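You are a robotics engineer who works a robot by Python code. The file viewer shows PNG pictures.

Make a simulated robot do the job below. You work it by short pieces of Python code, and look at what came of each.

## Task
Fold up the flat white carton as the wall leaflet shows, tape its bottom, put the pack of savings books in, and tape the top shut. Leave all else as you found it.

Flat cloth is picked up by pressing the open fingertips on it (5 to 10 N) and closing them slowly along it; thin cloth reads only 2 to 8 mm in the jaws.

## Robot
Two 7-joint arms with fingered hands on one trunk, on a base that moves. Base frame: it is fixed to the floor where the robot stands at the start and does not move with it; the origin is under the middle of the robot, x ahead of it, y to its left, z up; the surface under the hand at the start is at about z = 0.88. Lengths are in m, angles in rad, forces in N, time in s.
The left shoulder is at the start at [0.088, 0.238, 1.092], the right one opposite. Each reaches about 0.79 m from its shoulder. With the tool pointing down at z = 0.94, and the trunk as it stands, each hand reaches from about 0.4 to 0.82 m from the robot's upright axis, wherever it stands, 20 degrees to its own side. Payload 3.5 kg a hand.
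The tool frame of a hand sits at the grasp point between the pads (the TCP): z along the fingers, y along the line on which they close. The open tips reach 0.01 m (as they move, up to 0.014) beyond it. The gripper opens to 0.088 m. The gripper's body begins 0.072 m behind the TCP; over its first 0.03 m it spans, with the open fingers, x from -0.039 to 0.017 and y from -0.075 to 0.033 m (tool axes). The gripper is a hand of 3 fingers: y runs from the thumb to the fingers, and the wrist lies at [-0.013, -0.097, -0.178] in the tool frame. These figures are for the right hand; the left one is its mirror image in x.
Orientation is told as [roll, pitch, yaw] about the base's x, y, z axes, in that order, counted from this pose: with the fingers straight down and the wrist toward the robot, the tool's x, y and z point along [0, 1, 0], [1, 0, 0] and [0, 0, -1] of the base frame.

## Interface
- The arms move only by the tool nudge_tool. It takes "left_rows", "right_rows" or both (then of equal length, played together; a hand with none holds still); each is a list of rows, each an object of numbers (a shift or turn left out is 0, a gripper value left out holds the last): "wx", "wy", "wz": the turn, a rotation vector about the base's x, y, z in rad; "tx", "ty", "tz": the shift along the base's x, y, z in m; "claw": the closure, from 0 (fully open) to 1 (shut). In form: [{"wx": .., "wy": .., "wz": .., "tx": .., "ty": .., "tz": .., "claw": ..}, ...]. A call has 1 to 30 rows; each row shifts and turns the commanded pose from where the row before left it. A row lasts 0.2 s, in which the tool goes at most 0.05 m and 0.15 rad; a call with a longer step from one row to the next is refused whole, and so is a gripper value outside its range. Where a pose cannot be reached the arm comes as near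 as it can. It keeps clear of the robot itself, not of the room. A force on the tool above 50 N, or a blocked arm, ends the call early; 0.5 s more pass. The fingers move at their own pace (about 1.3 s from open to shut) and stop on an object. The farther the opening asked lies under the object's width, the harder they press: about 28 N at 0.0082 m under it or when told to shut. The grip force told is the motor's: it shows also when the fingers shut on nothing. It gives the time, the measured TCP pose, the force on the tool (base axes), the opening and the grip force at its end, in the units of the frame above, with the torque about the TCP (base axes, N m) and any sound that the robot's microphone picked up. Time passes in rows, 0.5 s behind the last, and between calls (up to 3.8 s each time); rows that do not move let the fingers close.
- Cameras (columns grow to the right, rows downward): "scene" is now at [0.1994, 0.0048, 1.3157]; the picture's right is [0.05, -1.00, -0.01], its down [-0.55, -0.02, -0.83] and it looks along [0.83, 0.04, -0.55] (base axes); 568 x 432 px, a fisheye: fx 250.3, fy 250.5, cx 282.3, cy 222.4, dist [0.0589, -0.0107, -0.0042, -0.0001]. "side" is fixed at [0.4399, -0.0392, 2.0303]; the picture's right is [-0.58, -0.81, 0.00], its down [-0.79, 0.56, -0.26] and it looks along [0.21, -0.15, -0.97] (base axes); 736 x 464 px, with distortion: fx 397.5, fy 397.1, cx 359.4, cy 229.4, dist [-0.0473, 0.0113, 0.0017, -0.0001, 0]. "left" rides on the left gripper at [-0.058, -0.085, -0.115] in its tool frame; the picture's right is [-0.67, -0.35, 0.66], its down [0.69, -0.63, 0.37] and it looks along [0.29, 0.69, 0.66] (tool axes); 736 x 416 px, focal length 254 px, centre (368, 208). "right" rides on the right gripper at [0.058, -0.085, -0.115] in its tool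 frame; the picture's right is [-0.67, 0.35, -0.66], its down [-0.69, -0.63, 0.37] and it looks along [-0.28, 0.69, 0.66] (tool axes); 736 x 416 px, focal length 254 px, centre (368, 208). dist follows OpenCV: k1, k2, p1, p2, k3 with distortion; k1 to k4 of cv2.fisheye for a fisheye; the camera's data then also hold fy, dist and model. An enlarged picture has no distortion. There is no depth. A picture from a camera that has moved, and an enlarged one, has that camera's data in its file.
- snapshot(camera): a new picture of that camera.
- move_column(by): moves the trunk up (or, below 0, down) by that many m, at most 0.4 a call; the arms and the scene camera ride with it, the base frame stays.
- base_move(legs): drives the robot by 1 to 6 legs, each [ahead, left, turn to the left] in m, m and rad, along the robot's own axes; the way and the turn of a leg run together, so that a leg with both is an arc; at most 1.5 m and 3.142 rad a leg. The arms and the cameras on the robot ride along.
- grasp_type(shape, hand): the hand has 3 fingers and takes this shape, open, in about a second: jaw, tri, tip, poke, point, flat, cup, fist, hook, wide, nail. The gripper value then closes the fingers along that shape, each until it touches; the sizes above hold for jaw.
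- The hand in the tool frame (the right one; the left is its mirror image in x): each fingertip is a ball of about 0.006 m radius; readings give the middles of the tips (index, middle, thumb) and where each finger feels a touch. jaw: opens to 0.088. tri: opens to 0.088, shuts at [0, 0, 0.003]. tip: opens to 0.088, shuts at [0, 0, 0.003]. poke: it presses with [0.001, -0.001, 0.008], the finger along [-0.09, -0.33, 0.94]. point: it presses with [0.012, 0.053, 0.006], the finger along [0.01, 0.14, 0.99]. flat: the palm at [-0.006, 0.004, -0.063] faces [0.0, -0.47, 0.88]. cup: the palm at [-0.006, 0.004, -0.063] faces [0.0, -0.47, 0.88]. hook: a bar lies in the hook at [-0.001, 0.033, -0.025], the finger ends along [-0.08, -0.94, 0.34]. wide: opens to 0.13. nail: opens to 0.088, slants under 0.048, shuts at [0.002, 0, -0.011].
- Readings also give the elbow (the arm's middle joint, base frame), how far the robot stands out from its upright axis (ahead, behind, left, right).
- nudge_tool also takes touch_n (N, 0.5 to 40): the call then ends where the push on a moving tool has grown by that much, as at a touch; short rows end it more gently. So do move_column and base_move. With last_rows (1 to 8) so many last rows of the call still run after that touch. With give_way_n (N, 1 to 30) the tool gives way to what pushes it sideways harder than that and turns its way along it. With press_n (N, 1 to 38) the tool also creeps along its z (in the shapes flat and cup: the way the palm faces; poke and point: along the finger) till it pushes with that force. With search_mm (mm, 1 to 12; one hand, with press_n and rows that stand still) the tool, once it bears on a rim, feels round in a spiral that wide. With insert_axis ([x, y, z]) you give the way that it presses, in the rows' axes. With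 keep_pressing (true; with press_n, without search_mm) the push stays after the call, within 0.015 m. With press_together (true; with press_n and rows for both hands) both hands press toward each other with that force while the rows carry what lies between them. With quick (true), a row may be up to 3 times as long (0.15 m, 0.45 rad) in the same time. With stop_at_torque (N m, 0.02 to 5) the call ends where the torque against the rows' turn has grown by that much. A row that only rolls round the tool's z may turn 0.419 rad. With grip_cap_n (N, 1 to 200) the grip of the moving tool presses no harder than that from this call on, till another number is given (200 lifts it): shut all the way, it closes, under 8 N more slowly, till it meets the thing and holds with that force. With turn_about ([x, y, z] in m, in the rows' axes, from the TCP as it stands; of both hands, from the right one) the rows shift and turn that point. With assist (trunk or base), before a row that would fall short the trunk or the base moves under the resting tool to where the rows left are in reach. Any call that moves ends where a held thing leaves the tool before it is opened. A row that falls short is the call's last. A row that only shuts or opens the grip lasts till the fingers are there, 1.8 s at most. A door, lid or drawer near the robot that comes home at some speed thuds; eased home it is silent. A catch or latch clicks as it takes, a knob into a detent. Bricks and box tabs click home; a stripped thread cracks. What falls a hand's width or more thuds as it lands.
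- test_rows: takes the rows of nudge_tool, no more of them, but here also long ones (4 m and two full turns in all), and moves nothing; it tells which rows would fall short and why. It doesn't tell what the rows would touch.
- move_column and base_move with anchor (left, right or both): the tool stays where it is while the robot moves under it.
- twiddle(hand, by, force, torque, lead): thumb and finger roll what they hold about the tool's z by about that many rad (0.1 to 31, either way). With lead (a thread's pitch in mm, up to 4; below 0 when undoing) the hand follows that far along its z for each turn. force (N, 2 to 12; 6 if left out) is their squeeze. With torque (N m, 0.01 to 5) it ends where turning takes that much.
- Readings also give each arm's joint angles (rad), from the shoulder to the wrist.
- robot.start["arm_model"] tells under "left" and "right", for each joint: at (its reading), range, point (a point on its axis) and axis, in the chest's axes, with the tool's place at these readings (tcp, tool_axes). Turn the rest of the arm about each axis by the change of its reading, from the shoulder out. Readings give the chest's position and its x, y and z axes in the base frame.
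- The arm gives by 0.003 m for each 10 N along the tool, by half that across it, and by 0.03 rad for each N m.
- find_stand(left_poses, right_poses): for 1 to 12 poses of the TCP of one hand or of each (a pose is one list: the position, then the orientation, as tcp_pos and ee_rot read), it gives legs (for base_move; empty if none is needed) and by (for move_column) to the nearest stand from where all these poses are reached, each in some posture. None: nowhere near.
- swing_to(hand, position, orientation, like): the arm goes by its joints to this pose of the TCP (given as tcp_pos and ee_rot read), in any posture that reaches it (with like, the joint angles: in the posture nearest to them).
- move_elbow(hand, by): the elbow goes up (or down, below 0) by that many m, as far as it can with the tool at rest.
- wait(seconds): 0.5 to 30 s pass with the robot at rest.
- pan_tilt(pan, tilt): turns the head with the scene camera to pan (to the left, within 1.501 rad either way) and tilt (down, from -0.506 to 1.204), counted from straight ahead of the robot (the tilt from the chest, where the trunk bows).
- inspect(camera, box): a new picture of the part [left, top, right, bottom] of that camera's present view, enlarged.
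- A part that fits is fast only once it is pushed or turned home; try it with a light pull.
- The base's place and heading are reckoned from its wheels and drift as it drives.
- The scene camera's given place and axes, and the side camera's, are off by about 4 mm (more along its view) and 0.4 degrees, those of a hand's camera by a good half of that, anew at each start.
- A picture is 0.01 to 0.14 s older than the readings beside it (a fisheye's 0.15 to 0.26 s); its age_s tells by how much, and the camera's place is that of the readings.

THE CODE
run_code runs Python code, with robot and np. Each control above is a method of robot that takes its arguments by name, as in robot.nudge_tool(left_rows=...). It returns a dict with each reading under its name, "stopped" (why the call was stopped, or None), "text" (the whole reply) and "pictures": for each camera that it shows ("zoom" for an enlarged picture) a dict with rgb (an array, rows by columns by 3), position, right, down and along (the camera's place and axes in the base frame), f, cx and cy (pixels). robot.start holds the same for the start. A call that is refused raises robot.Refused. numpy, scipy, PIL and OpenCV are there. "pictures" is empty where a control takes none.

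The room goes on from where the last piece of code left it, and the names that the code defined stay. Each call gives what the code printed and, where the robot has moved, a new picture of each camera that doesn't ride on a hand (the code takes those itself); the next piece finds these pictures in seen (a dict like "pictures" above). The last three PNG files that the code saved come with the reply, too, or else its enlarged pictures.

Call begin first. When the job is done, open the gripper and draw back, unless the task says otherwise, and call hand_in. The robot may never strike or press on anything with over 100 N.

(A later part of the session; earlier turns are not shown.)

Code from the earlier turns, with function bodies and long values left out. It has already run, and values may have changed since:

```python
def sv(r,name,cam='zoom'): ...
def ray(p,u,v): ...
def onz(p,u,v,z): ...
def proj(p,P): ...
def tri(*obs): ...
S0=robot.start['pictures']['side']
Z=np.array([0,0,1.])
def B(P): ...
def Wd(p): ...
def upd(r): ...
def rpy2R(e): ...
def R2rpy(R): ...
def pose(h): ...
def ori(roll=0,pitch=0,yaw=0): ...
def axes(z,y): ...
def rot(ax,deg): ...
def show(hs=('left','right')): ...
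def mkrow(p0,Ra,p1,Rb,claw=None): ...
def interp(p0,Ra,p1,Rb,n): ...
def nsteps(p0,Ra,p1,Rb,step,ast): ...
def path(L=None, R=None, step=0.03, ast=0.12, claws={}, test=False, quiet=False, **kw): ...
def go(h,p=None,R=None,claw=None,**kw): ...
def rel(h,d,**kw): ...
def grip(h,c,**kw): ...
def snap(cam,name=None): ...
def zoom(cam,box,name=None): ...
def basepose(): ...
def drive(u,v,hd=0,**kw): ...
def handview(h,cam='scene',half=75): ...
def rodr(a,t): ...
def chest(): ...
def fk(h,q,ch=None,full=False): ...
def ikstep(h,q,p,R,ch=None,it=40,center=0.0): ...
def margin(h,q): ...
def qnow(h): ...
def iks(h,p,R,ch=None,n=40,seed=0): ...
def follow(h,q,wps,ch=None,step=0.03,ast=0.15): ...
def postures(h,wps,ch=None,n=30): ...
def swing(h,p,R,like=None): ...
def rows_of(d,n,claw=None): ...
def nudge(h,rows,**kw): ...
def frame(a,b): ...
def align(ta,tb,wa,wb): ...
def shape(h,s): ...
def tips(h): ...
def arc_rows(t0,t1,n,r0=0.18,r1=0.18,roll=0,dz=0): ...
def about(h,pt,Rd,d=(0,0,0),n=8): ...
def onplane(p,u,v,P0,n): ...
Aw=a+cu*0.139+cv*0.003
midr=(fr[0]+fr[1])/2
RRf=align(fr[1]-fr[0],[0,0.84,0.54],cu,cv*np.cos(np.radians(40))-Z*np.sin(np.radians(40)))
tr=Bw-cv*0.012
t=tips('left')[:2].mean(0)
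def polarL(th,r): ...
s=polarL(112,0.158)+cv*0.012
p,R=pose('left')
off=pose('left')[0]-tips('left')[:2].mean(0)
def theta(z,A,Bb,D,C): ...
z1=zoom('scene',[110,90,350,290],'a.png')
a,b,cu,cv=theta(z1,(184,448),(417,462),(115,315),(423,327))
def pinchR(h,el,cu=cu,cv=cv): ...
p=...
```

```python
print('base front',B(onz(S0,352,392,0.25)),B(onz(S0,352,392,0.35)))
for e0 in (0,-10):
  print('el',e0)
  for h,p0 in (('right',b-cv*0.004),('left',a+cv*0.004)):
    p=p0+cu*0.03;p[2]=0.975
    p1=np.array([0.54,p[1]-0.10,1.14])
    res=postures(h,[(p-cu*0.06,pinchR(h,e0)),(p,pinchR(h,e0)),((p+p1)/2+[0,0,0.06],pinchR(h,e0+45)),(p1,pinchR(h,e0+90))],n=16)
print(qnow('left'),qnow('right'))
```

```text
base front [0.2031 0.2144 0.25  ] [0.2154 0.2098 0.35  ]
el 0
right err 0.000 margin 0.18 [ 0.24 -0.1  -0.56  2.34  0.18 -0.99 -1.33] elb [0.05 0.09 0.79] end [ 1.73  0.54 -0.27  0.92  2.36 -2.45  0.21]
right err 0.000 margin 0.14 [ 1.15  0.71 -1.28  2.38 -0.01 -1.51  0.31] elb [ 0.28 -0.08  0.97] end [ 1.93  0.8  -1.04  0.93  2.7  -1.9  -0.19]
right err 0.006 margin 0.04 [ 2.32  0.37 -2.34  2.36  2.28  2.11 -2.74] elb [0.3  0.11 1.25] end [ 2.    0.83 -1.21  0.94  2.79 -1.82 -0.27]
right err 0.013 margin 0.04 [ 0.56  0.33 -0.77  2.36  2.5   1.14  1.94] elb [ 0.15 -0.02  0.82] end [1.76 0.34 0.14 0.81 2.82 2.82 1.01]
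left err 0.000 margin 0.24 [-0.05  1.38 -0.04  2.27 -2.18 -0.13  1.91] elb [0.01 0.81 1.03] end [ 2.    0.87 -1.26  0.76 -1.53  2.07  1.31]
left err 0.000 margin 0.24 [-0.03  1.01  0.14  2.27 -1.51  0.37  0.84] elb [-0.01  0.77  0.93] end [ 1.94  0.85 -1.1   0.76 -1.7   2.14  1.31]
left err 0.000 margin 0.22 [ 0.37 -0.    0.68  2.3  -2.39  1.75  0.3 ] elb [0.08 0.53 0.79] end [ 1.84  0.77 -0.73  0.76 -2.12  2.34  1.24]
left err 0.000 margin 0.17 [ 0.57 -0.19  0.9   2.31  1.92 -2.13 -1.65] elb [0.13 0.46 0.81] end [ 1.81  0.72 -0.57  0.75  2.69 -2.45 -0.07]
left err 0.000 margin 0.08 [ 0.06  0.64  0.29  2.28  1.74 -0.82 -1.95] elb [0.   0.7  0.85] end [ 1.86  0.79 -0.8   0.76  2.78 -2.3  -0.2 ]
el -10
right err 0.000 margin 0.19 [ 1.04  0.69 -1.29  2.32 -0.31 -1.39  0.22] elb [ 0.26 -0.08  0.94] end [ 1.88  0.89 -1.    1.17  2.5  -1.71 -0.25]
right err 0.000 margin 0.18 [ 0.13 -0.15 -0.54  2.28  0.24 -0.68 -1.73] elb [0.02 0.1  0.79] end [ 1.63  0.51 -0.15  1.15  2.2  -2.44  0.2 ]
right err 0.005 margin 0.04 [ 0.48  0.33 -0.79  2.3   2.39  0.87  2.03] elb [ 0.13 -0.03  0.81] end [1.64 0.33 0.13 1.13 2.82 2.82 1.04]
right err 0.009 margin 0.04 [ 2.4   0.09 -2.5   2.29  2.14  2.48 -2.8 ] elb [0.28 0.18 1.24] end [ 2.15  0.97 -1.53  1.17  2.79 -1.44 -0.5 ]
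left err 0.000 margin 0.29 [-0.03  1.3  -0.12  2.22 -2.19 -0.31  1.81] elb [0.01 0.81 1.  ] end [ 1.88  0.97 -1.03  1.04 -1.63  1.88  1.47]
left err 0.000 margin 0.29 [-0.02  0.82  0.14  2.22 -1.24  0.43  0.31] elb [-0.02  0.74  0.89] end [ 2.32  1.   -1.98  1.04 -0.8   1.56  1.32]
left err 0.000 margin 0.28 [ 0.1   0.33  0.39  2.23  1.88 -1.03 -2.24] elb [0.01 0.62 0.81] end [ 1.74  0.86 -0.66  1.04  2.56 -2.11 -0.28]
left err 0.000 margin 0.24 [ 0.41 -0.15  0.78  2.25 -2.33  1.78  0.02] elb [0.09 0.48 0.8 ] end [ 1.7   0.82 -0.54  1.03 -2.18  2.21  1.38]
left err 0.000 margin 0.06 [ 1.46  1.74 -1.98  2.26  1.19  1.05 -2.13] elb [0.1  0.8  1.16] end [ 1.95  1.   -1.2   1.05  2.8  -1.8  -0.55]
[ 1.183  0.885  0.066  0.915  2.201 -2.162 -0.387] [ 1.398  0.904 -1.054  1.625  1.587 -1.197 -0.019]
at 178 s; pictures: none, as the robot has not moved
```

```python
def sideR(h,rollv,cu=None,cv=None):
    # z toward the other hand; rollv=0: fingers ahead (+u), 90: fingers down, thumb up
    if cu is None: cu,cv=np.array([1.,0,0]),np.array([0,1.,0])
    e=np.radians(rollv);return axes(cv if h=='right' else -cv,cu*np.cos(e)-Z*np.sin(e))
cen=(a+b)/2+cu*0.139;cen[2]=0.972;print(cen)
hw=0.1325
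PP={}
for h,s in (('right',-1),('left',1)):
    c1=np.array([0.55,0.33,1.065]);c2=np.array([0.55,0.30,1.02])
    PP[h]=postures(h,[(cen+s*cv*(hw+0.04),sideR(h,0,cu,cv)),(cen+s*cv*(hw+0.01),sideR(h,0,cu,cv)),(cen+s*cv*(hw+0.01)+[0,0,0.09],sideR(h,0,cu,cv)),(c1+[0,s*(hw+0.01),0],sideR(h,90)),(c2+[0,s*(hw+0.04),0],sideR(h,90))],n=16)
```

```text
[0.5851 0.411  0.972 ]
right err 0.000 margin 0.81 [ 1.52  0.99 -1.64  1.58 -1.31 -0.54 -1.55] elb [ 0.29 -0.12  1.09] end [ 1.72  1.18 -1.57  1.28 -0.76  1.32 -1.8 ]
right err 0.000 margin 0.62 [ 1.08  0.88 -0.96  1.57 -2.25 -0.07 -1.23] elb [ 0.26 -0.13  0.99] end [ 1.37  1.09 -0.92  1.27 -1.29  1.53 -1.62]
right err 0.000 margin 0.58 [ 0.96  0.79 -0.75  1.57 -1.29  0.13 -2.42] elb [ 0.25 -0.12  0.95] end [ 1.84  1.17 -1.77  1.27 -0.6   1.28 -1.88]
right err 0.000 margin 0.41 [ 0.75  0.26 -0.06  1.55 -2.09  0.83 -2.6 ] elb [ 0.21 -0.01  0.85] end [ 1.18  0.89 -0.44  1.26 -1.79  1.83 -1.61]
right err 0.000 margin 0.06 [ 1.    0.83 -0.83  1.57  2.26 -0.07  0.46] elb [ 0.25 -0.12  0.96] end [ 1.38  1.09 -0.94  1.27  2.76 -1.52  2.4 ]
left err 0.000 margin 0.22 [ 1.39  1.13 -1.66  0.85 -2.15 -1.3  -0.14] elb [0.25 0.72 1.07] end [ 2.07  1.06 -2.29  1.14 -2.56 -1.44  1.73]
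left err 0.000 margin 0.19 [ 0.93  0.66  0.2   0.83  2.38 -1.54  0.61] elb [0.24 0.67 0.94] end [ 1.22  0.92 -0.47  1.13  2.61 -1.93  2.6 ]
left err 0.000 margin 0.17 [ 1.12  0.37  1.    0.85  1.79 -2.05  0.83] elb [0.28 0.59 0.95] end [ 1.18  0.84 -0.31  1.13  2.54 -2.05  2.7 ]
left err 0.197 margin 0.04 [ 0.96  0.91 -0.4   0.84 -0.92  1.29  2.76] elb [0.23 0.71 0.98] end [ 2.22  1.16 -2.53  1.95  1.28  0.49  2.96]
left err 0.197 margin 0.04 [ 1.37  1.13 -1.62  0.85  0.22  1.3   2.29] elb [0.25 0.72 1.07] end [ 2.22  1.16 -2.53  1.95  1.28  0.49  2.96]
at 178 s; pictures: none, as the robot has not moved
```

```python
HS=np.array([[-0.013,-0.097,-0.178,0.052],[-0.013,-0.06,-0.128,0.04],[-0.008,-0.035,-0.095,0.026],[-0.004,-0.008,-0.078,0.024],[0,0.015,-0.062,0.018],[0,-0.03,-0.06,0.018],[0.062,-0.094,-0.124,0.024]])
OB={'bench':([0.34,-0.96,0.83],[0.96,0.62,0.88]),'brown':([0.44,-0.27,0.88],[0.80,-0.015,0.995]),'wall':([0.965,-2,0],[1.2,2,3]),'shelf':([-1,0.92,0],[0.22,1.4,2]),'gun':([0.79,0.07,0.88],[0.915,0.385,0.94]),'pack':([0.73,-0.53,0.88],[0.91,-0.30,0.945]),'press':([0.5,-1.0,0.88],[0.8,-0.5,1.15])}
def spheres(h,q,ch=None):
    p,R,P,A=fk(h,q,ch,True);S=HS.copy()
    if h=='left': S[:,0]*=-1
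    out=[np.r_[p+R@s[:3],s[3]] for s in S];w=out[0][:3]
    out+=[np.r_[P[3]+(w-P[3])*k/6,0.047] for k in range(6)]+[np.r_[P[1]+(P[3]-P[1])*k/4,0.055] for k in range(1,4)]
    return np.array(out)
def clear(h,q=None,ch=None,skip=(),thr=0.04):
    S=spheres(h,qnow(h) if q is None else q,ch);o={}
    for n,(lo,hi) in OB.items():
        if n in skip: continue
        d=np.linalg.norm(S[:,:3]-np.clip(S[:,:3],lo,hi),axis=1)-S[:,3]
        if d.min()<thr:o[n]=(round(float(d.min()),3),int(d.argmin()))
    return o
def pre(h,wps,q=None,ch=None,skip=()):
    q=qnow(h) if q is None else q;cur=fk(h,q,ch);worst={};em=0;mm=9
    for p,R in wps:
        p=cur[0] if p is None else np.array(p,float);R=cur[1] if R is None else R
        for t in interp(*cur,p,R,nsteps(*cur,p,R,0.03,0.15)):
            q,e=ikstep(h,q,*t,ch,center=0.08);em=max(em,e);mm=min(mm,margin(h,q))
            for k,v in clear(h,q,ch,skip).items():
                if k not in worst or v[0]<worst[k][0]: worst[k]=v
        cur=(p,R)
    print(h,'err %.3f margin %.2f'%(em,mm),'q',q.round(2),worst);return q
rel('right',[0,-0.02,0.08],quiet=True);rel('left',[0,0.02,0],quiet=True)
shape('left','jaw');shape('right','jaw')
wl=[(cen+cv*(hw+0.05),sideR('left',0,cu,cv))];wr=[(cen-cv*(hw+0.05),sideR('right',0,cu,cv))]
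q=pre('left',wl);q=pre('right',wr)
path(L=wl,R=wr,claws={'left':0.3,'right':0.3},step=0.02)
print(qnow('left'),qnow('right'),clear('left'),clear('right'))
```

```text
left jaw [[-0.0053, 0.0504, 0.0021], [0.0093, 0.051, 0.003], [-0.0081, -0.0443, 0.0032]] None
right jaw [[0.0043, 0.0511, 0.0021], [-0.0091, 0.0511, 0.003], [0.0072, -0.0424, 0.0029]] None
left err 0.021 margin 0.04 q [ 1.32  0.7   0.66  0.07  2.   -1.86  0.37] {}
right err 0.000 margin 0.72 q [ 0.93  0.79 -0.7   1.57  1.95 -0.18  0.75] {'brown': (-0.029, 12), 'bench': (0.025, 10)}
left p [0.5742 0.6468 0.9876] rpy [-27.2 -20.9 -46. ] F [ 0.2 -0.1  0.1] M [-0.02  0.01  0.  ] w 0.0615 g 0.1 elb [0.29 0.67 1.1 ]
right p [0.5636 0.1812 0.9738] rpy [ 17.  -14.7  47.7] F [-0.1  0.3 -0.4] M [-0.01 -0.02  0.03] w 0.0599 g 0.1 elb [ 0.28 -0.13  1.06]
  >> left hand out of reach, approached as far as the arm can: row 7 (row 7: the arm is stretched; short by 0.005 m and 0.087 rad) | left joints allow a turn about the tool's z of: [0.0, 0.0] | right joints allow a turn about the tool's z of: [2.618, -1.222]
[ 1.461  0.848  0.127  0.208  2.178 -2.194 -0.295] [ 1.33   0.965 -0.843  1.459  2.082 -1.049  0.134] {} {}
at 183 s; pictures: scene, side
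```

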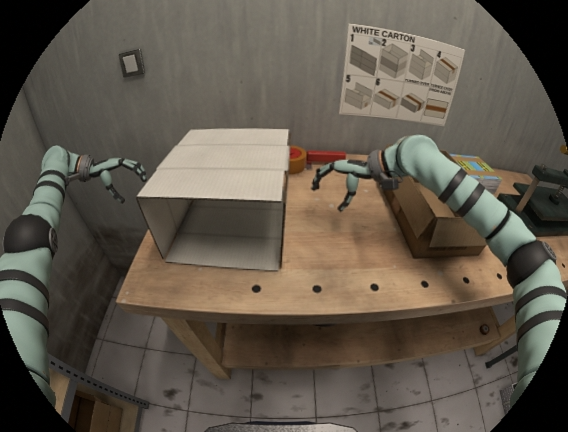

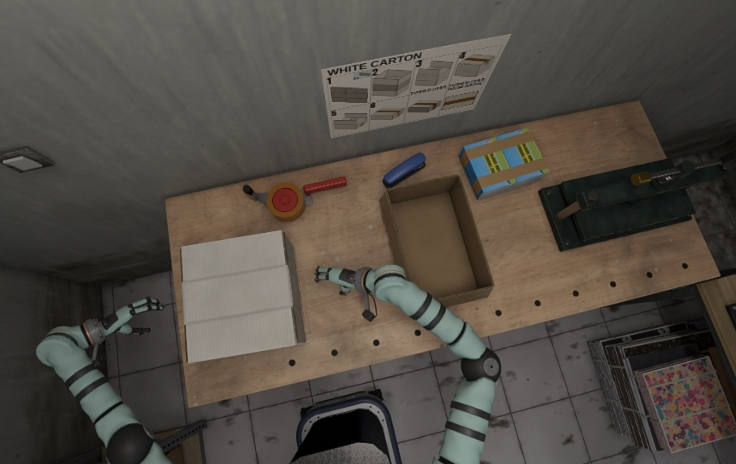

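```python
r=upd(robot.move_elbow(hand='right',by=0.06))
path(L=[(pose('left')[0]+[-0.05,0,0],None)],R=[(pose('right')[0]+[-0.04,0.01,0.02],None)],quiet=True)
drive(0.0,0.285,0.019);show()
z1=zoom('scene',[100,110,340,310],'a.png')
q=pre('left',wl);q=pre('right',wr)
```

```text
base [-0.0005  0.2805  0.019 ] None
left p [0.5807 0.6566 0.9885] rpy [-27.2 -20.8 -46.1] F [-0.1 -0.1  0.5] M [ 0.01 -0.01  0.  ] w 0.0615 g 0.1 elb [0.3  0.71 0.99]
right p [0.5808 0.2028 0.996 ] rpy [ 16.8 -14.7  47.7] F [-0.1 -0.1  0. ] M [ 0.04 -0.   -0.02] w 0.0599 g 0.1 elb [ 0.33 -0.14  1.14]
left err 0.000 margin 0.45 q [ 0.73  0.52  0.47  1.24  2.22 -1.67  0.87] {'bench': (0.03, 8)}
right err 0.000 margin 0.50 q [ 0.92  1.01 -0.88  1.85  2.26  0.1   0.44] {'brown': (-0.031, 11), 'bench': (0.027, 0)}
at 187 s; pictures: scene, side, a.png
```

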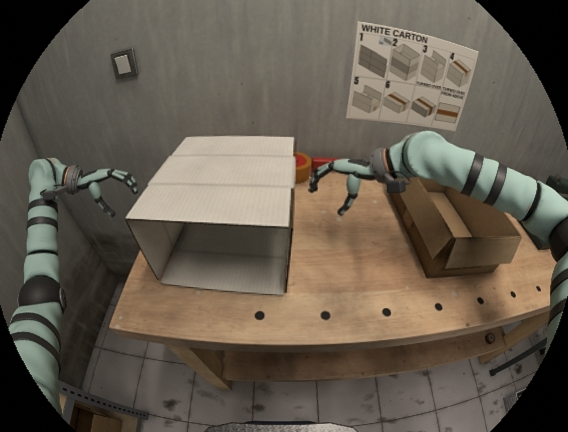

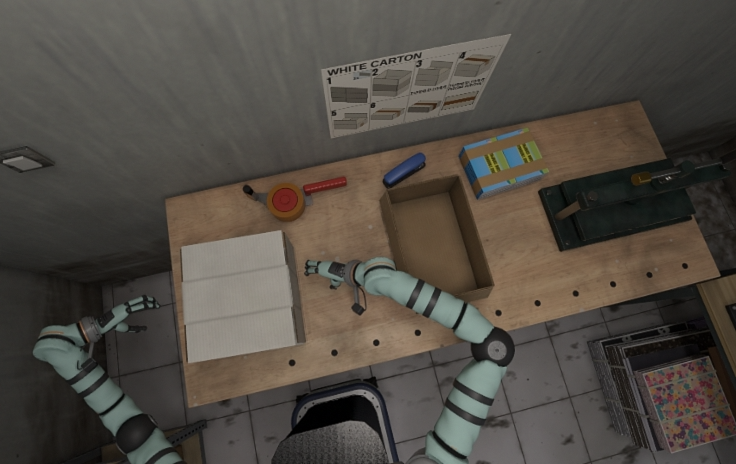

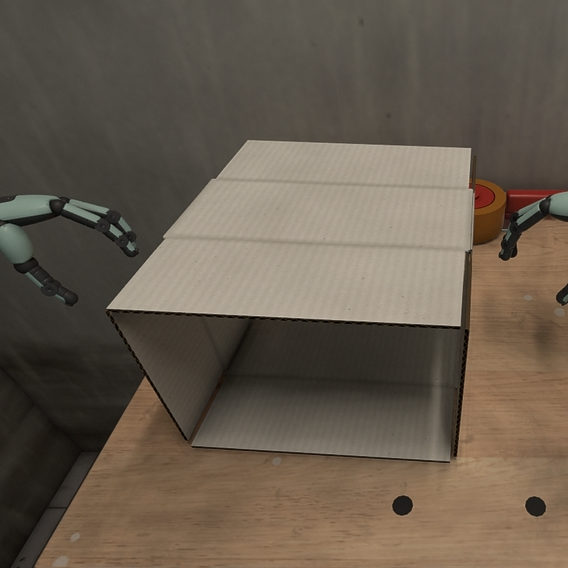

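```python
a,b,cu,cv=theta(z1,(193,445),(450,461),(107,311),(461,326))
cen=(a+b)/2+cu*0.139;cen[2]=0.972;print(cen)
c1=np.array([0.54,0.34,1.065]);c2=np.array([0.54,0.32,1.02])
for r0 in (35,45):
  for h,s in (('right',-1),('left',1)):
    w=[(cen+s*cv*(hw+0.04),sideR(h,r0,cu,cv)),(cen+s*cv*(hw+0.01),sideR(h,r0,cu,cv)),(cen+s*cv*(hw+0.01)+[0,0,0.09],sideR(h,r0,cu,cv)),(c1+[0,s*(hw+0.01),0],sideR(h,r0+90)),(c2+[0,s*(hw+0.04),0],sideR(h,r0+90))]
    q=pre(h,w[:1]);q=pre(h,w[1:],q)
```

```text
[0.4507 0.5454 0.882 ] [0.4378 0.2908 0.882 ] [0.4506 0.5432 1.0624] [0.4374 0.2837 1.0646] yaw -2.9 theta 89.3 87.8
[0.5831 0.411  0.972 ]
right err 0.000 margin 0.55 q [ 1.67  1.19 -1.73  1.9   2.24  0.15  1.39] {'brown': (0.014, 12)}
right err 0.060 margin 0.04 q [ 1.16  1.09 -0.73  1.52  2.82 -1.64  2.96] {'brown': (0.024, 10)}
left err 0.000 margin 0.47 q [ 0.73  0.76  0.19  1.32  2.22 -1.68  1.55] {}
left err 0.088 margin 0.04 q [ 1.07  1.1  -0.6   1.45  2.82 -1.8   2.96] {}
right err 0.000 margin 0.54 q [ 1.7   1.19 -1.72  1.87  2.21 -0.02  1.67] {'brown': (0.024, 12)}
right err 0.098 margin 0.04 q [ 1.12  1.1  -0.78  1.56  2.82 -1.53  2.96] {'brown': (0.01, 10)}
left err 0.000 margin 0.47 q [ 0.77  0.83  0.1   1.28  2.27 -1.73  1.72] {}
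left err 0.126 margin 0.04 q [ 1.05  1.11 -0.66  1.49  2.82 -1.69  2.96] {}
at 187 s; pictures: none, as the robot has not moved
```

```python
def search(h,wps,ch=None,n=24,skip=(),top=5,thr=0.05):
    res=[]
    for q0 in iks(h,*wps[0],ch,n):
        q=q0;cur=fk(h,q,ch);worst=dict(clear(h,q,ch,skip,thr));em=0;mm=margin(h,q)
        for p,R in wps[1:]:
            p=np.array(p,float)
            for t in interp(*cur,p,R,nsteps(*cur,p,R,0.03,0.15)):
                q,e=ikstep(h,q,*t,ch,center=0.08);em=max(em,e);mm=min(mm,margin(h,q))
                for k,v in clear(h,q,ch,skip,thr).items():
                    if k not in worst or v[0]<worst[k][0]: worst[k]=v
            cur=(p,R)
            if em>0.03: break
        c=min([v[0] for v in worst.values()]+[thr])
        res.append((-(min(mm,0.5)+min(c,0.03)*10-em*50),em,mm,q0,q,worst))
    res.sort(key=lambda x:x[0])
    for s,em,mm,q0,q,w in res[:top]: print(h,'err %.3f m %.2f'%(em,mm),q0.round(2),'elb',fk(h,q0,ch,True)[2][3].round(2),'->',q.round(2),w)
    return res
PP={}
for r0 in (30,):
  for h,s in (('right',-1),('left',1)):
    w=[(cen+s*cv*(hw+0.04),sideR(h,r0,cu,cv)),(cen+s*cv*(hw+0.01),sideR(h,r0,cu,cv)),(cen+s*cv*(hw+0.01)+[0,0,0.09],sideR(h,r0,cu,cv)),(c1+[0,s*(hw+0.01),0],sideR(h,r0+90)),(c2+[0,s*(hw+0.04),0],sideR(h,r0+90))]
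    PP[h]=search(h,w,n=30)
```

```text
right err 0.000 m 0.57 [ 1.69  1.18 -1.77  1.9  -0.9  -0.25 -1.62] elb [ 0.33 -0.14  1.14] -> [ 1.87  1.21 -1.83  1.41 -0.6   1.55 -1.6 ] {'brown': (0.012, 12)}
right err 0.000 m 0.40 [ 1.48  1.19 -1.5   1.9  -0.3  -0.14 -2.38] elb [ 0.32 -0.16  1.11] -> [ 1.97  1.19 -1.98  1.41 -0.5   1.54 -1.67] {'brown': (0.003, 11)}
right err 0.000 m 0.54 [ 1.15  1.11 -1.05  1.9  -2.2   0.28 -0.85] elb [ 0.3  -0.16  1.04] -> [ 1.41  1.17 -1.08  1.4  -1.08  1.71 -1.34] {'brown': (-0.014, 11)}
right err 0.000 m 0.35 [ 0.67  0.35 -0.08  1.87 -2.48  1.28 -1.92] elb [ 0.25 -0.03  0.85] -> [ 1.11  0.91 -0.42  1.39 -1.69  2.08 -1.26] {'bench': (-0.022, 9), 'brown': (0.008, 10)}
right err 0.040 m 0.04 [ 1.64  1.18 -1.71  1.9   2.21  0.22  1.29] elb [ 0.33 -0.15  1.13] -> [ 1.35  1.08 -0.86  1.55  2.82 -1.52  2.96] {'brown': (0.01, 12)}
left err 0.000 m 0.30 [ 0.74  1.13 -0.35  1.33 -1.14  1.16 -2.7 ] elb [0.22 0.77 0.99] -> [ 1.32  1.16 -0.91  1.26 -1.3   2.   -1.53] {}
left err 0.000 m 0.30 [ 0.73  0.68  0.28  1.33 -2.03  1.72 -2.71] elb [0.25 0.7  0.91] -> [ 1.15  1.   -0.49  1.25 -1.7   2.23 -1.51] {}
left err 0.000 m 0.16 [ 1.58  1.42 -1.84  1.35 -2.51 -0.99  0.28] elb [0.26 0.77 1.14] -> [ 2.06  1.16 -2.24  1.26 -2.5  -1.78  2.3 ] {}
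left err 0.025 m 0.04 [1.92 0.37 2.42 1.34 1.17 2.56 1.81] elb [0.39 0.54 1.14] -> [2.21 0.28 2.53 1.31 0.08 2.82 2.9 ] {}
left err 0.069 m 0.04 [ 0.7   0.99 -0.13  1.33  2.45 -1.31  1.23] elb [0.23 0.76 0.96] -> [ 1.15  1.13 -0.6   1.49  2.82 -1.75  2.96] {}
at 187 s; pictures: none, as the robot has not moved
```

```python
path(L=[([0.50,0.66,1.12],None)],R=[([0.50,0.12,1.14],None)],quiet=True)
r=upd(robot.move_column(by=0.08));show();print(chest(),r['trunk travel left (down, up)'])
r0=30
for h,s in (('right',-1),('left',1)):
    w=[(cen+s*cv*(hw+0.10)+[-0.08,0,0.25],sideR(h,r0,cu,cv)),(cen+s*cv*(hw+0.04),sideR(h,r0,cu,cv)),(cen+s*cv*(hw+0.01),sideR(h,r0,cu,cv)),(cen+s*cv*(hw+0.01)+[0,0,0.09],sideR(h,r0,cu,cv)),(c1+[0,s*(hw+0.01),0],sideR(h,r0+90)),(c2+[0,s*(hw+0.04),0],sideR(h,r0+90))]
    PP[h]=search(h,w,n=30)
```

```text
left p [0.502  0.66   1.1983] rpy [-27.6 -20.8 -46.1] F [-0.8 -0.2 -0.5] M [-0.   -0.02  0.04] w 0.0615 g 0.0 elb [0.22 0.77 1.17]
right p [0.5002 0.1198 1.2188] rpy [ 16.9 -14.8  47.8] F [ 1.   0.7 -0.1] M [-0.02  0.04 -0.01] w 0.0599 g 0.1 elb [ 0.25 -0.19  1.23]
(array([0.0064, 0.2854, 1.1817]), array([[ 0.9942, -0.0164,  0.1065],
       [ 0.0163,  0.9999,  0.0022],
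       [-0.1065, -0.0004,  0.9943]])) [-0.257, 0.198]
right err 0.000 m 0.41 [ 0.8   0.6   0.09  2.1  -2.4   1.64 -1.68] elb [ 0.27 -0.09  1.02] -> [ 1.04  0.82 -0.64  1.14 -1.66  1.99 -1.49] {'brown': (0.015, 12), 'bench': (0.043, 9)}
right err 0.000 m 0.39 [ 1.16  1.44 -0.77  2.12 -1.63  0.52 -1.17] elb [ 0.21 -0.21  1.22] -> [ 1.24  0.97 -1.12  1.15 -1.18  1.73 -1.53] {'brown': (0.011, 12)}
right err 0.000 m 0.38 [ 2.28  1.51 -2.16  2.13 -2.33 -0.11  0.01] elb [ 0.19 -0.18  1.35] -> [ 1.38  1.   -1.41  1.16 -0.93  1.64 -1.61] {'brown': (0.009, 11)}
right err 0.000 m 0.38 [ 1.64  1.56 -1.38  2.14 -1.34  0.24 -1.23] elb [ 0.2  -0.21  1.28] -> [ 1.33  0.99 -1.3   1.16 -1.02  1.67 -1.58] {'brown': (0.009, 11)}
right err 0.000 m 0.38 [ 2.14  1.54 -1.99  2.13 -0.05  0.08 -2.38] elb [ 0.19 -0.19  1.33] -> [ 1.61  0.99 -1.86  1.16 -0.58  1.57 -1.78] {'brown': (0.007, 11)}
left err 0.000 m 0.13 [ 1.8   1.68 -1.83  1.4  -2.73 -1.22  0.79] elb [0.15 0.79 1.29] -> [ 1.72  0.93 -2.22  0.97 -2.42 -1.83  2.18] {}
left err 0.000 m 0.04 [ 0.78  1.47 -0.35  1.37 -0.95  1.35 -2.62] elb [0.16 0.81 1.18] -> [ 1.15  0.92 -0.89  0.97 -1.51  2.08 -1.75] {}
left err 0.000 m 0.04 [ 1.35  1.68 -1.26  1.4  -0.44  1.23 -2.89] elb [0.15 0.8  1.26] -> [ 1.15  0.92 -0.89  0.97 -1.51  2.07 -1.75] {}
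left err 0.000 m 0.04 [ 0.79  0.91  0.39  1.37 -2.03  2.   -2.56] elb [0.23 0.75 1.07] -> [ 1.09  0.87 -0.72  0.97 -1.69  2.16 -1.75] {}
left err 0.014 m 0.04 [2.24 0.66 2.45 1.38 0.72 2.5  1.93] elb [0.3  0.59 1.37] -> [1.83 0.24 2.51 1.02 0.28 2.82 2.96] {}
at 191 s; pictures: scene, side
```

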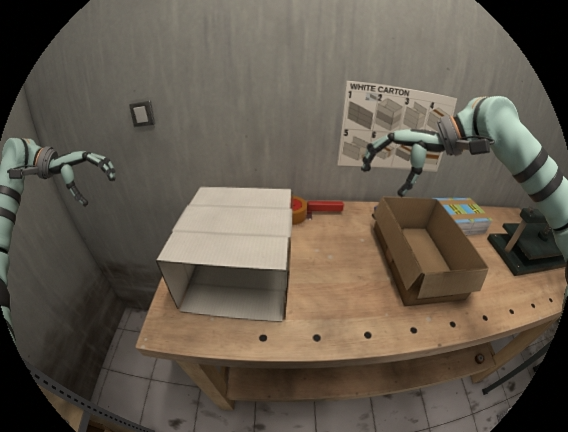

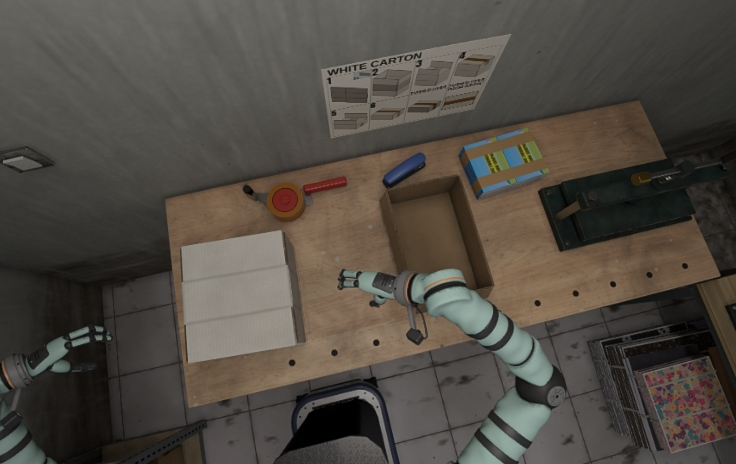

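```python
r0=42
swing('right',cen-cv*(hw+0.12)+[-0.08,0,0.25],sideR('right',r0,cu,cv),[1.64,1.5,-1.4,2.1,-1.3,0.4,-1.2])
swing('left',cen+cv*(hw+0.08)+[-0.08,0,0.25],sideR('left',60,cu,cv),[1.0,1.3,-0.5,1.4,-1.2,1.6,-2.3])
WP={}
for h,s in (('right',-1),('left',1)):
    w=[(cen+s*cv*(hw+0.035)+[0,0,0.12],sideR(h,r0,cu,cv)),(cen+s*cv*(hw+0.025),sideR(h,r0,cu,cv)),(cen+s*cv*(hw+0.01),sideR(h,r0,cu,cv)),(cen+s*cv*(hw+0.01)+[0,0,0.09],sideR(h,r0,cu,cv)),(c1+[0,s*(hw+0.01),0],sideR(h,r0+90)),(c2+[0,s*(hw+0.04),0],sideR(h,r0+90))]
    WP[h]=w;pre(h,w)
path(L=WP['left'],R=WP['right'],step=0.08,ast=0.3,test=True);
```

```text
right p [0.4898 0.1588 1.2227] rpy [89.8 42.1 -2.9] F [-0.1  0.6  0. ] M [ 0.01  0.04 -0.01] w 0.0602 g 0.0 elb [ 0.19 -0.21  1.28]
  q [ 1.55  1.59 -1.22  2.08 -1.08  0.51 -1.44] None
left p [0.5138 0.6237 1.222 ] rpy [-89.8  60.1  -2.8] F [-0.  -0.2 -0.7] M [-0.02  0.    0.  ] w 0.0616 g 0.1 elb [0.19 0.79 1.22]
  q [ 1.08  1.45 -0.6   1.28 -1.21  1.72 -2.25] None
right err 0.000 margin 0.46 q [ 1.39  0.91 -1.46  0.98 -0.95  1.88 -1.61] {'brown': (0.023, 11)}
left err 0.000 margin 0.25 q [ 1.27  0.86 -1.15  0.76 -1.42  2.26 -1.83] {}
every row is in reach
left fingertips at the last pose, as now bent (base frame): [[0.666, 0.253, 0.989], [0.656, 0.258, 0.999], [0.709, 0.238, 1.048]]
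right fingertips at the last pose, as now bent (base frame): [[0.538, -0.059, 0.989], [0.529, -0.055, 0.998], [0.58, -0.077, 1.047]]
at 199 s; pictures: scene, side
```

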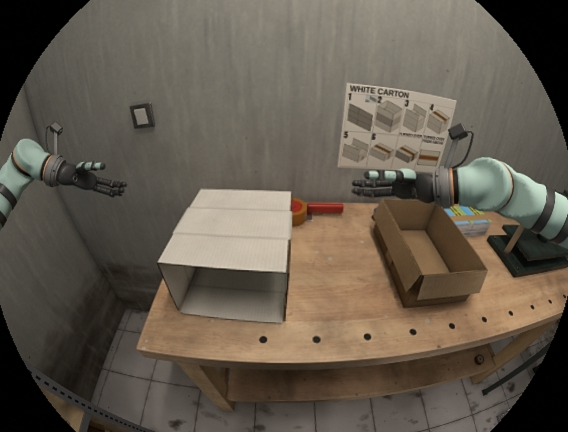

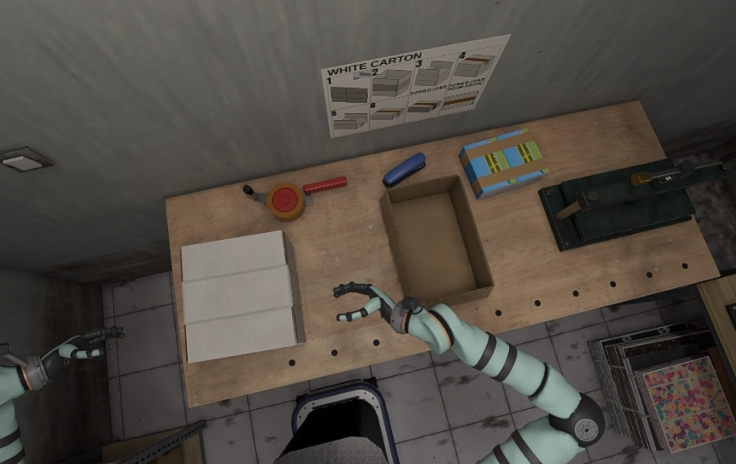

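```python
path(L=WP['left'][:1],R=WP['right'][:1],step=0.03);print(clear('right'))
q=pre('right',WP['right'][1:2])
path(L=WP['left'][1:2],R=WP['right'][1:2],step=0.02);print(clear('right'))
z1=zoom('scene',[110,150,400,350],'a.png')
```

```text
left p [0.5914 0.5771 1.0919] rpy [-90.2  42.   -3.2] F [-0.   0.5 -0.2] M [0. 0. 0.] w 0.0616 g 0.1 elb [0.23 0.76 1.13]
right p [0.5732 0.2429 1.0898] rpy [90.  42.1 -2.8] F [ 0.  -0.1  0. ] M [ 0.01 -0.04  0.01] w 0.0602 g 0.0 elb [ 0.3  -0.14  1.21]
  >> left joints allow a turn about the tool's z of: [0.524, -0.873] | right joints allow a turn about the tool's z of: [2.094, 0.0]
{}
right err 0.000 margin 0.78 q [ 1.15  0.92 -1.32  1.59 -1.36  0.16 -1.5 ] {'brown': (0.023, 11)}
left p [0.59   0.5694 0.9724] rpy [-90.1  42.1  -3.3] F [-0.4 -0.1  0.2] M [ 0.01 -0.03 -0.01] w 0.0616 g 0.1 elb [0.23 0.74 1.07]
right p [0.5753 0.2541 0.9731] rpy [90.  42.1 -3.2] F [ 0.1 -0.2 -0.3] M [0.01 0.01 0.01] w 0.0602 g 0.1 elb [ 0.3  -0.12  1.12]
  >> left joints allow a turn about the tool's z of: [0.175, -0.873] | right joints allow a turn about the tool's z of: [1.745, -2.094]
{'brown': (0.028, 11)}
at 203 s; pictures: scene, side, a.png
```

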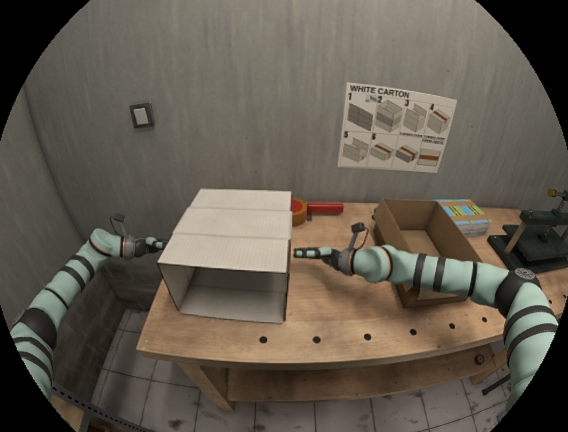

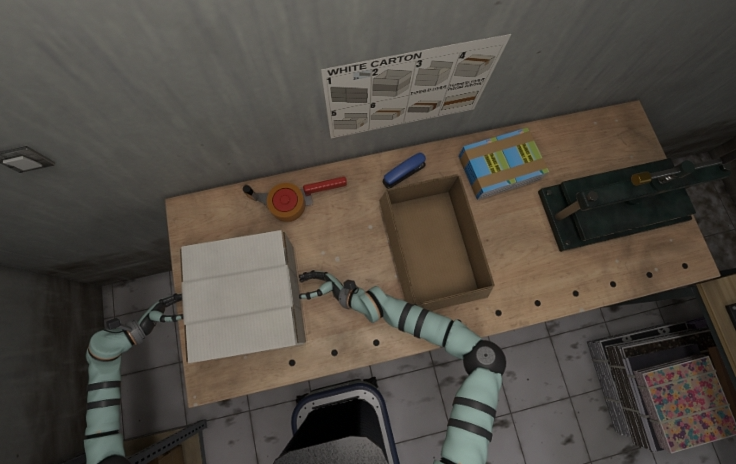

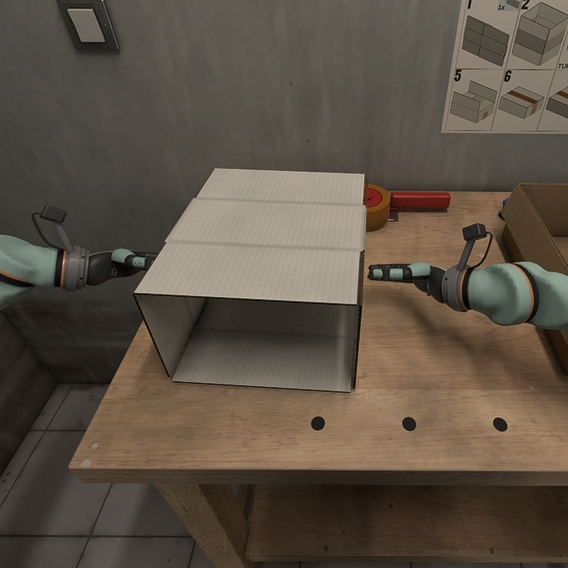

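```python
def both(lr,rr,**kw):
    r=upd(robot.nudge_tool(left_rows=lr,right_rows=rr,**kw));show();return r
r=both(rows_of(-cv*0.013,5),rows_of(cv*0.013,5),touch_n=2)
r=both(rows_of([0,0,0],8),rows_of([0,0,0],8),press_n=6,press_together=True)
r=both(rows_of([0,0,0.03],6),rows_of([0,0,0.03],6),press_n=6,press_together=True)
z1=zoom('scene',[110,150,400,350],'a.png')
```

```text
left p [0.5904 0.557  0.973 ] rpy [-90.1  42.2  -2.8] F [-0.1 -0.8  0.4] M [ 0.05 -0.02 -0.01] w 0.0616 g 0.0 elb [0.23 0.74 1.07]
right p [0.5762 0.2687 0.975 ] rpy [90.  42.1 -3.2] F [-0.5 -0.5  0.2] M [ 0.02 -0.    0.01] w 0.0602 g 0.1 elb [ 0.31 -0.11  1.14]
  >> left joints allow a turn about the tool's z of: [0.175, -0.873] | right joints allow a turn about the tool's z of: [1.745, -2.094]
left p [0.5911 0.5553 0.9727] rpy [-89.8  42.   -2.4] F [-0.6  6.8 -0.6] M [-0.06 -0.03 -0.02] w 0.0607 g 11.9 elb [0.23 0.74 1.07]
right p [0.5779 0.2691 0.9737] rpy [89.6 41.9 -3.7] F [ 0.1 -7.9  1. ] M [-0.08 -0.03 -0.06] w 0.06 g 0.1 elb [ 0.32 -0.11  1.15]
  >> left_mean force: [2.02, 4.63, 0.33] | left_touch: [[-0.008, 0.0359, 0.0096], [0.0071, 0.0361, 0.0102], [-0.0031, -0.0388, 0.0099]] | right_mean force: [-2.07, -4.91, 0.89] | right_touch: [-, [-0.0099, 0.0366, 0.01], [0.0031, -0.0412, 0.0092]] | left joints allow a turn about the tool's z of: [0.349, -0.873] | right joints allow a turn about the tool's z of: [1.745, -2.094]
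left p [0.5908 0.5557 1.0025] rpy [-90.   42.   -2.5] F [-0.5  6.  -0.1] M [-0.01 -0.01  0.03] w 0.0601 g 0.4 elb [0.23 0.74 1.08]
right p [0.5768 0.2689 1.0018] rpy [89.9 42.2 -3.4] F [-0.8 -5.1 -1.3] M [-0.07  0.    0.06] w 0.0468 g 2.5 elb [ 0.32 -0.11  1.19]
  >> left_touch: [[-0.008, 0.0379, 0.01], -, [-0.0029, -0.0389, 0.0102]] | right_touch: [-, [-0.013, 0.0321, 0.0102], [0.0008, -0.03, 0.0103]] | left joints allow a turn about the tool's z of: [0.349, -0.873] | right joints allow a turn about the tool's z of: [1.745, -2.269]
at 209 s; pictures: scene, side, a.png
```

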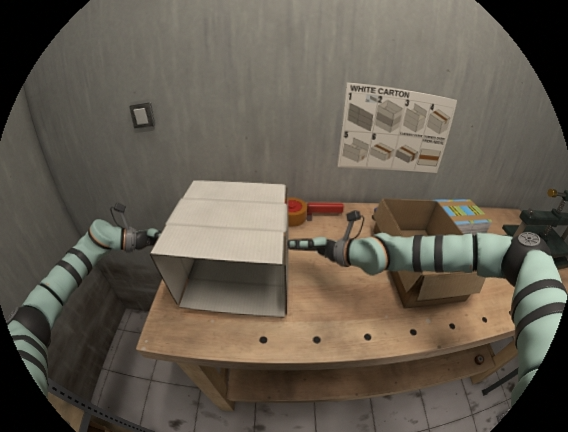

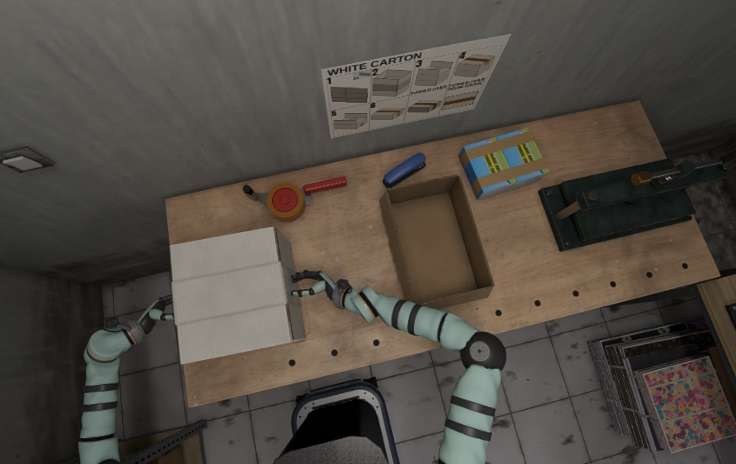

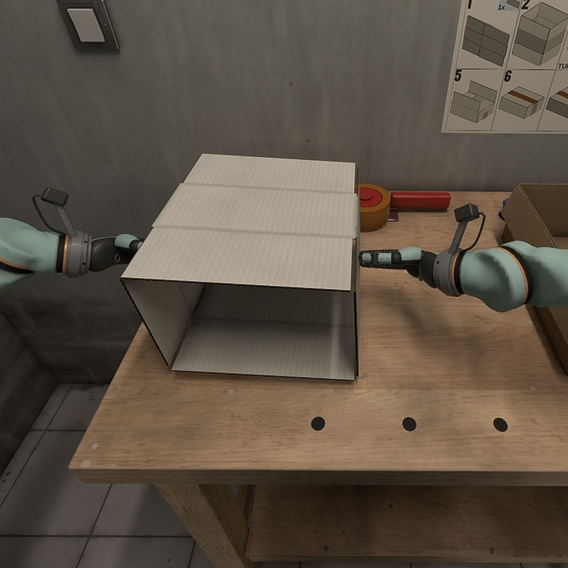

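```python
def carry(wps,F,step=0.012,ast=0.08,**kw):
    # wps: list of (middle point, total rotation from now)
    pl,pr=pose('left')[0],pose('right')[0];m=(pl+pr)/2;cur=(m,np.eye(3));rows=[]
    for p,R in wps:
        p=cur[0] if p is None else np.array(p,float);R=cur[1] if R is None else R
        for t in interp(*cur,p,R,nsteps(*cur,p,R,step,ast)): rows.append(mkrow(*cur,*t));cur=t
    for k in range(0,len(rows),30):
        pl,pr=pose('left')[0],pose('right')[0]
        ex=dict(press_n=F,press_together=True) if F else {}
        r=upd(robot.nudge_tool(left_rows=rows[k:k+30],right_rows=rows[k:k+30],turn_about=[float(x) for x in Wd((pl-pr)/2)],**ex,**kw))
        if r['stopped']: print('STOPPED',r['stopped']);break
    show();return r
r=carry([([0.575,0.40,1.07],np.eye(3))],6)
r=carry([([0.54,0.335,1.065],rot(Z,2.9)@rot(cv,90))],6)
print(clear('right'))
z1=zoom('scene',[130,110,420,330],'a.png')
```

```text
left p [0.5824 0.5431 1.0699] rpy [-90.   42.1  -2.4] F [ 0.   5.  -0.3] M [ 0.    0.04 -0.02] w 0.062 g 0.4 elb [0.22 0.76 1.11]
right p [0.5683 0.2578 1.0713] rpy [89.8 42.2 -3.6] F [-1.2 -5.5 -0.6] M [-0.04  0.02  0.  ] w 0.0607 g 2.4 elb [ 0.31 -0.12  1.25]
  >> left_touch: [[-0.008, 0.0404, 0.0092], -, [-0.0034, -0.0395, 0.0088]] | right_touch: [-, [-0.0138, 0.0369, 0.0091], [-0.0022, -0.0384, 0.009]] | left joints allow a turn about the tool's z of: [0.524, -1.047] | right joints allow a turn about the tool's z of: [2.094, -2.793]
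left p [0.5411 0.4758 1.0643] rpy [ 89.3  48.  179.5] F [0.7 4.3 0.2] M [0.11 0.   0.01] w 0.0619 g 0.5 elb [0.31 0.69 1.17]
right p [0.54   0.1897 1.0662] rpy [ -89.1   48.3 -179.1] F [-1.6 -5.4  0.4] M [-0.09 -0.03  0.18] w 0.0642 g 0.1 elb [ 0.33 -0.09  1.2 ]
  >> left_touch: [[-0.0083, 0.0405, 0.0093], [0.0052, 0.037, 0.0106], [-0.0042, -0.0411, 0.0091]] | right_touch: [-, [-0.0141, 0.0375, 0.0094], [-0.0035, -0.0409, 0.0088]] | left joints allow a turn about the tool's z of: [2.269, -0.349] | right joints allow a turn about the tool's z of: [1.047, -2.443]
{}
at 215 s; pictures: scene, side, a.png
```

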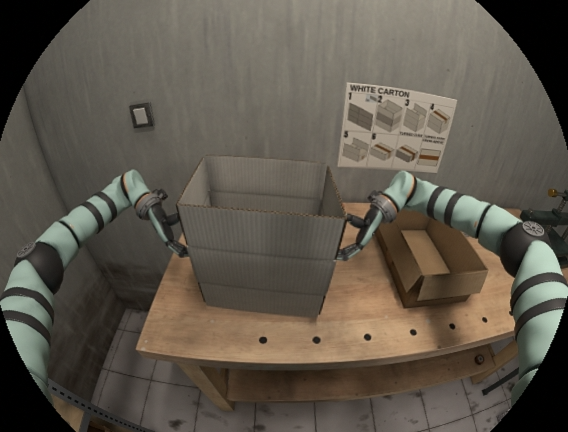

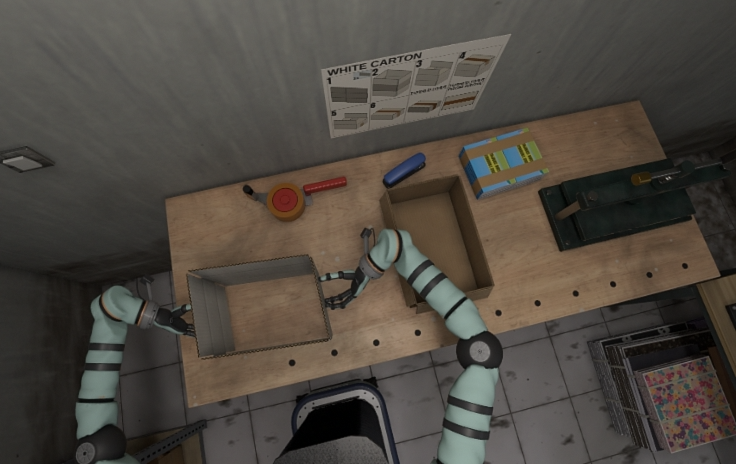

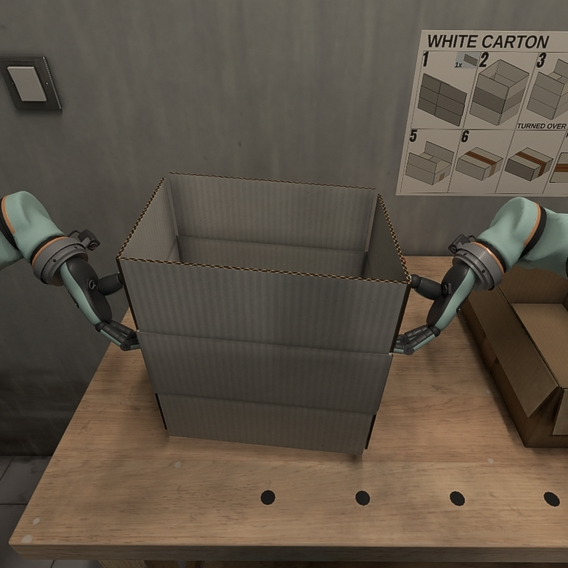

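```python
r=carry([([0.54,0.32,1.028],np.eye(3))],5)
r=carry([([0.54,0.32,1.0195],np.eye(3))],4,step=0.003)
r=both(rows_of([0,0.006,0],4)+rows_of([0,0.02,0],3),rows_of([0,-0.006,0],4)+rows_of([0,-0.02,0],3))
z1=zoom('scene',[130,110,420,330],'a.png')
z2=zoom('side',[170,235,370,375],'b.png')
```

```text
STOPPED stopped in row 4 (left hand): the held thing left the tool; the commanded pose is now the measured one
left p [0.5398 0.4643 1.0298] rpy [ 89.7  47.9 179.6] F [0.4 0.8 0.5] M [-0.04 -0.02  0.02] w 0.0633 g 0.0 elb [0.31 0.68 1.15]
right p [0.5396 0.1784 1.0289] rpy [ -89.2   48.1 -179.3] F [ 0.6 -0.3  0.8] M [-0.02  0.02  0.02] w 0.0631 g 0.0 elb [ 0.33 -0.1   1.19]
  >> left_touch: [-, -, [-0.0034, -0.0429, 0.0098]] | left joints allow a turn about the tool's z of: [2.269, -0.349] | right joints allow a turn about the tool's z of: [0.698, -2.443] | stopped in row 4 (left hand): the held thing left the tool; the commanded pose is now the measured one
left p [0.5409 0.4625 1.0192] rpy [ 89.7  47.9 179.6] F [-0.6  4.7  2.2] M [ 0.    0.   -0.03] w 0.0594 g 0.1 elb [0.31 0.68 1.14]
right p [0.5405 0.1774 1.0197] rpy [ -89.    48.1 -179.1] F [-0.2 -2.6  1.9] M [-0.09  0.07  0.16] w 0.0629 g 0.1 elb [ 0.33 -0.09  1.18]
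  >> left_touch: [-, [0.0067, 0.0366, 0.0103], [-0.0037, -0.0405, 0.0094]] | right_touch: [-, [-0.0097, 0.0365, 0.0105], -] | left joints allow a turn about the tool's z of: [2.269, -0.349] | right joints allow a turn about the tool's z of: [0.524, -2.269]
left p [0.5383 0.4869 1.018 ] rpy [ 89.6  48.  179.6] F [ 0.8 -0.2 -0.5] M [-0.03 -0.02  0.01] w 0.0612 g 0.1 elb [0.31 0.68 1.15]
right p [0.5401 0.1534 1.0196] rpy [ -89.3   48.2 -179.3] F [ 0.2 -0.   0.3] M [-0.02  0.    0.01] w 0.0637 g 0.1 elb [ 0.32 -0.1   1.18]
  >> left joints allow a turn about the tool's z of: [2.269, -0.175] | right joints allow a turn about the tool's z of: [0.524, -2.269]
at 220 s; pictures: scene, side, a.png, b.png
```

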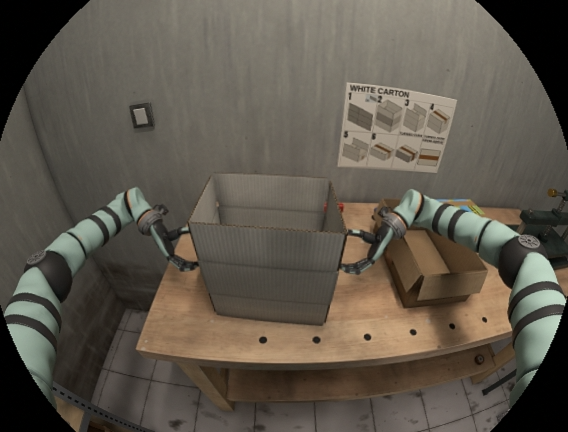

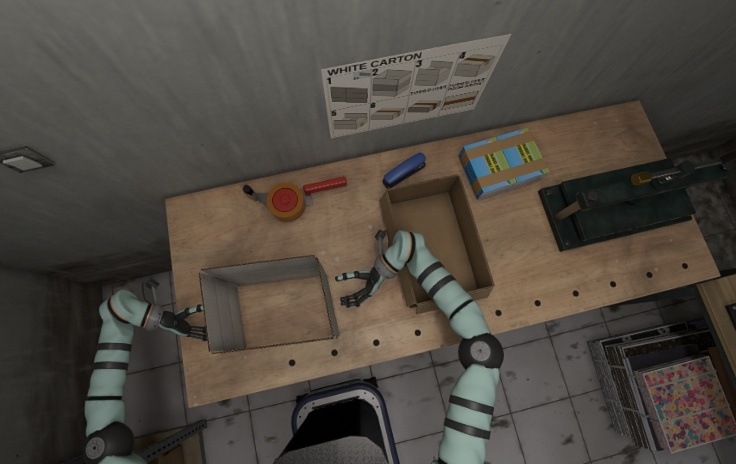

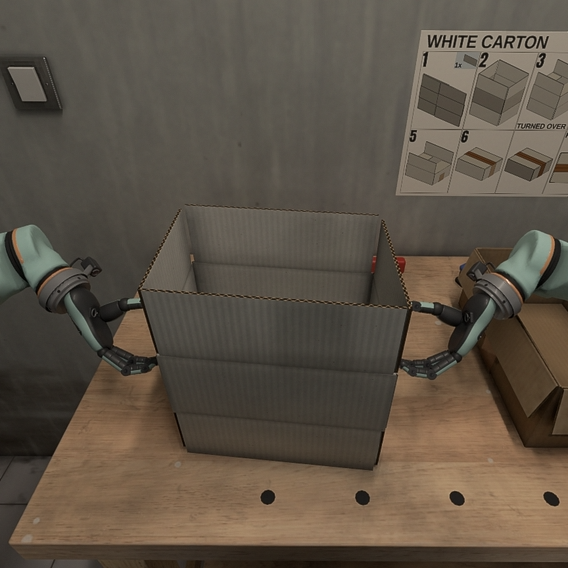

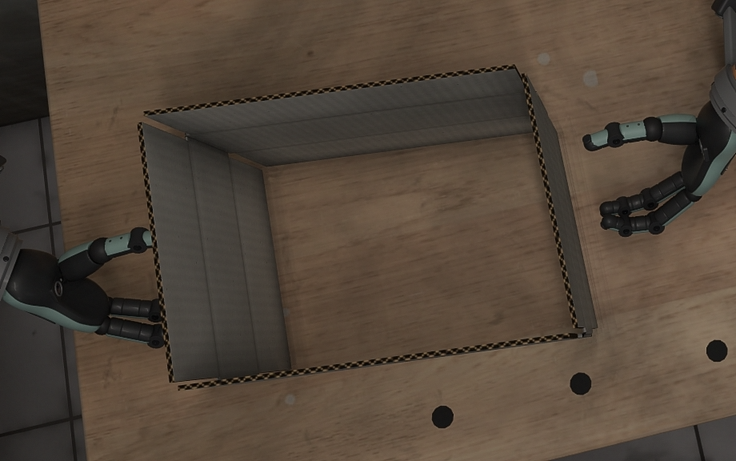

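```python
pts={'FL':((146,114),(184,205)),'FR':((516,67),(379,215)),'NR':((578,336),(408,309)),'NL':((178,387),(140,289))}
for n,(s,c) in pts.items():
    X,e=tri((z2,*s),(z1,*c));print(n,B(X),e,'side',B(onz(z2,*s,1.158)),'scene',B(onz(z1,*c,1.158)))
for n,s in [('left flap far',(141,124)),('left flap near',(172,382)),('right flap far',(524,74)),('right flap near',(578,328))]: print(n,B(onz(z2,*s,1.158)))
print('foot',B(onz(z1,187,451,0.88)),B(onz(z1,373,469,0.88)),B(onz(z2,265,167,0.88)),B(onz(z2,597,328,0.88)))
print('holes side',[B(onz(z2,*s,0.88)) for s in [(442,416),(580,383),(716,350)]],'scene',[B(onz(z1,*s,0.88)) for s in [(267,497),(362,498),(457,498)]])
```

```text
FL [0.6364 0.4454 1.1641] [0.005, 0.005] side [0.6384 0.4423 1.158 ] scene [0.6512 0.4552 1.158 ]
FR [0.6126 0.1937 1.1642] [0.0043, 0.0043] side [0.6128 0.1899 1.158 ] scene [0.6267 0.1954 1.158 ]
NR [0.43   0.1904 1.1628] [0.0048, 0.0048] side [0.4284 0.1862 1.158 ] scene [0.4378 0.193  1.158 ]
NL [0.4554 0.4458 1.1641] [0.0031, 0.0031] side [0.4563 0.4448 1.158 ] scene [0.464  0.4534 1.158 ]
left flap far [0.6323 0.4465 1.158 ]
left flap near [0.4603 0.4482 1.158 ]
right flap far [0.6068 0.1856 1.158 ]
right flap near [0.4333 0.1851 1.158 ]
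foot [0.4576 0.4518 0.88  ] [0.4359 0.1968 0.88  ] [0.6359 0.4443 0.88  ] [0.4333 0.1863 0.88  ]
holes side [array([0.3928, 0.3298, 0.88  ]), array([0.3923, 0.2102, 0.88  ]), array([0.3921, 0.0907, 0.88  ])] scene [array([0.3962, 0.3354, 0.88  ]), array([0.3971, 0.2153, 0.88  ]), array([0.3992, 0.0952, 0.88  ])]
at 220 s; pictures: none, as the robot has not moved
```

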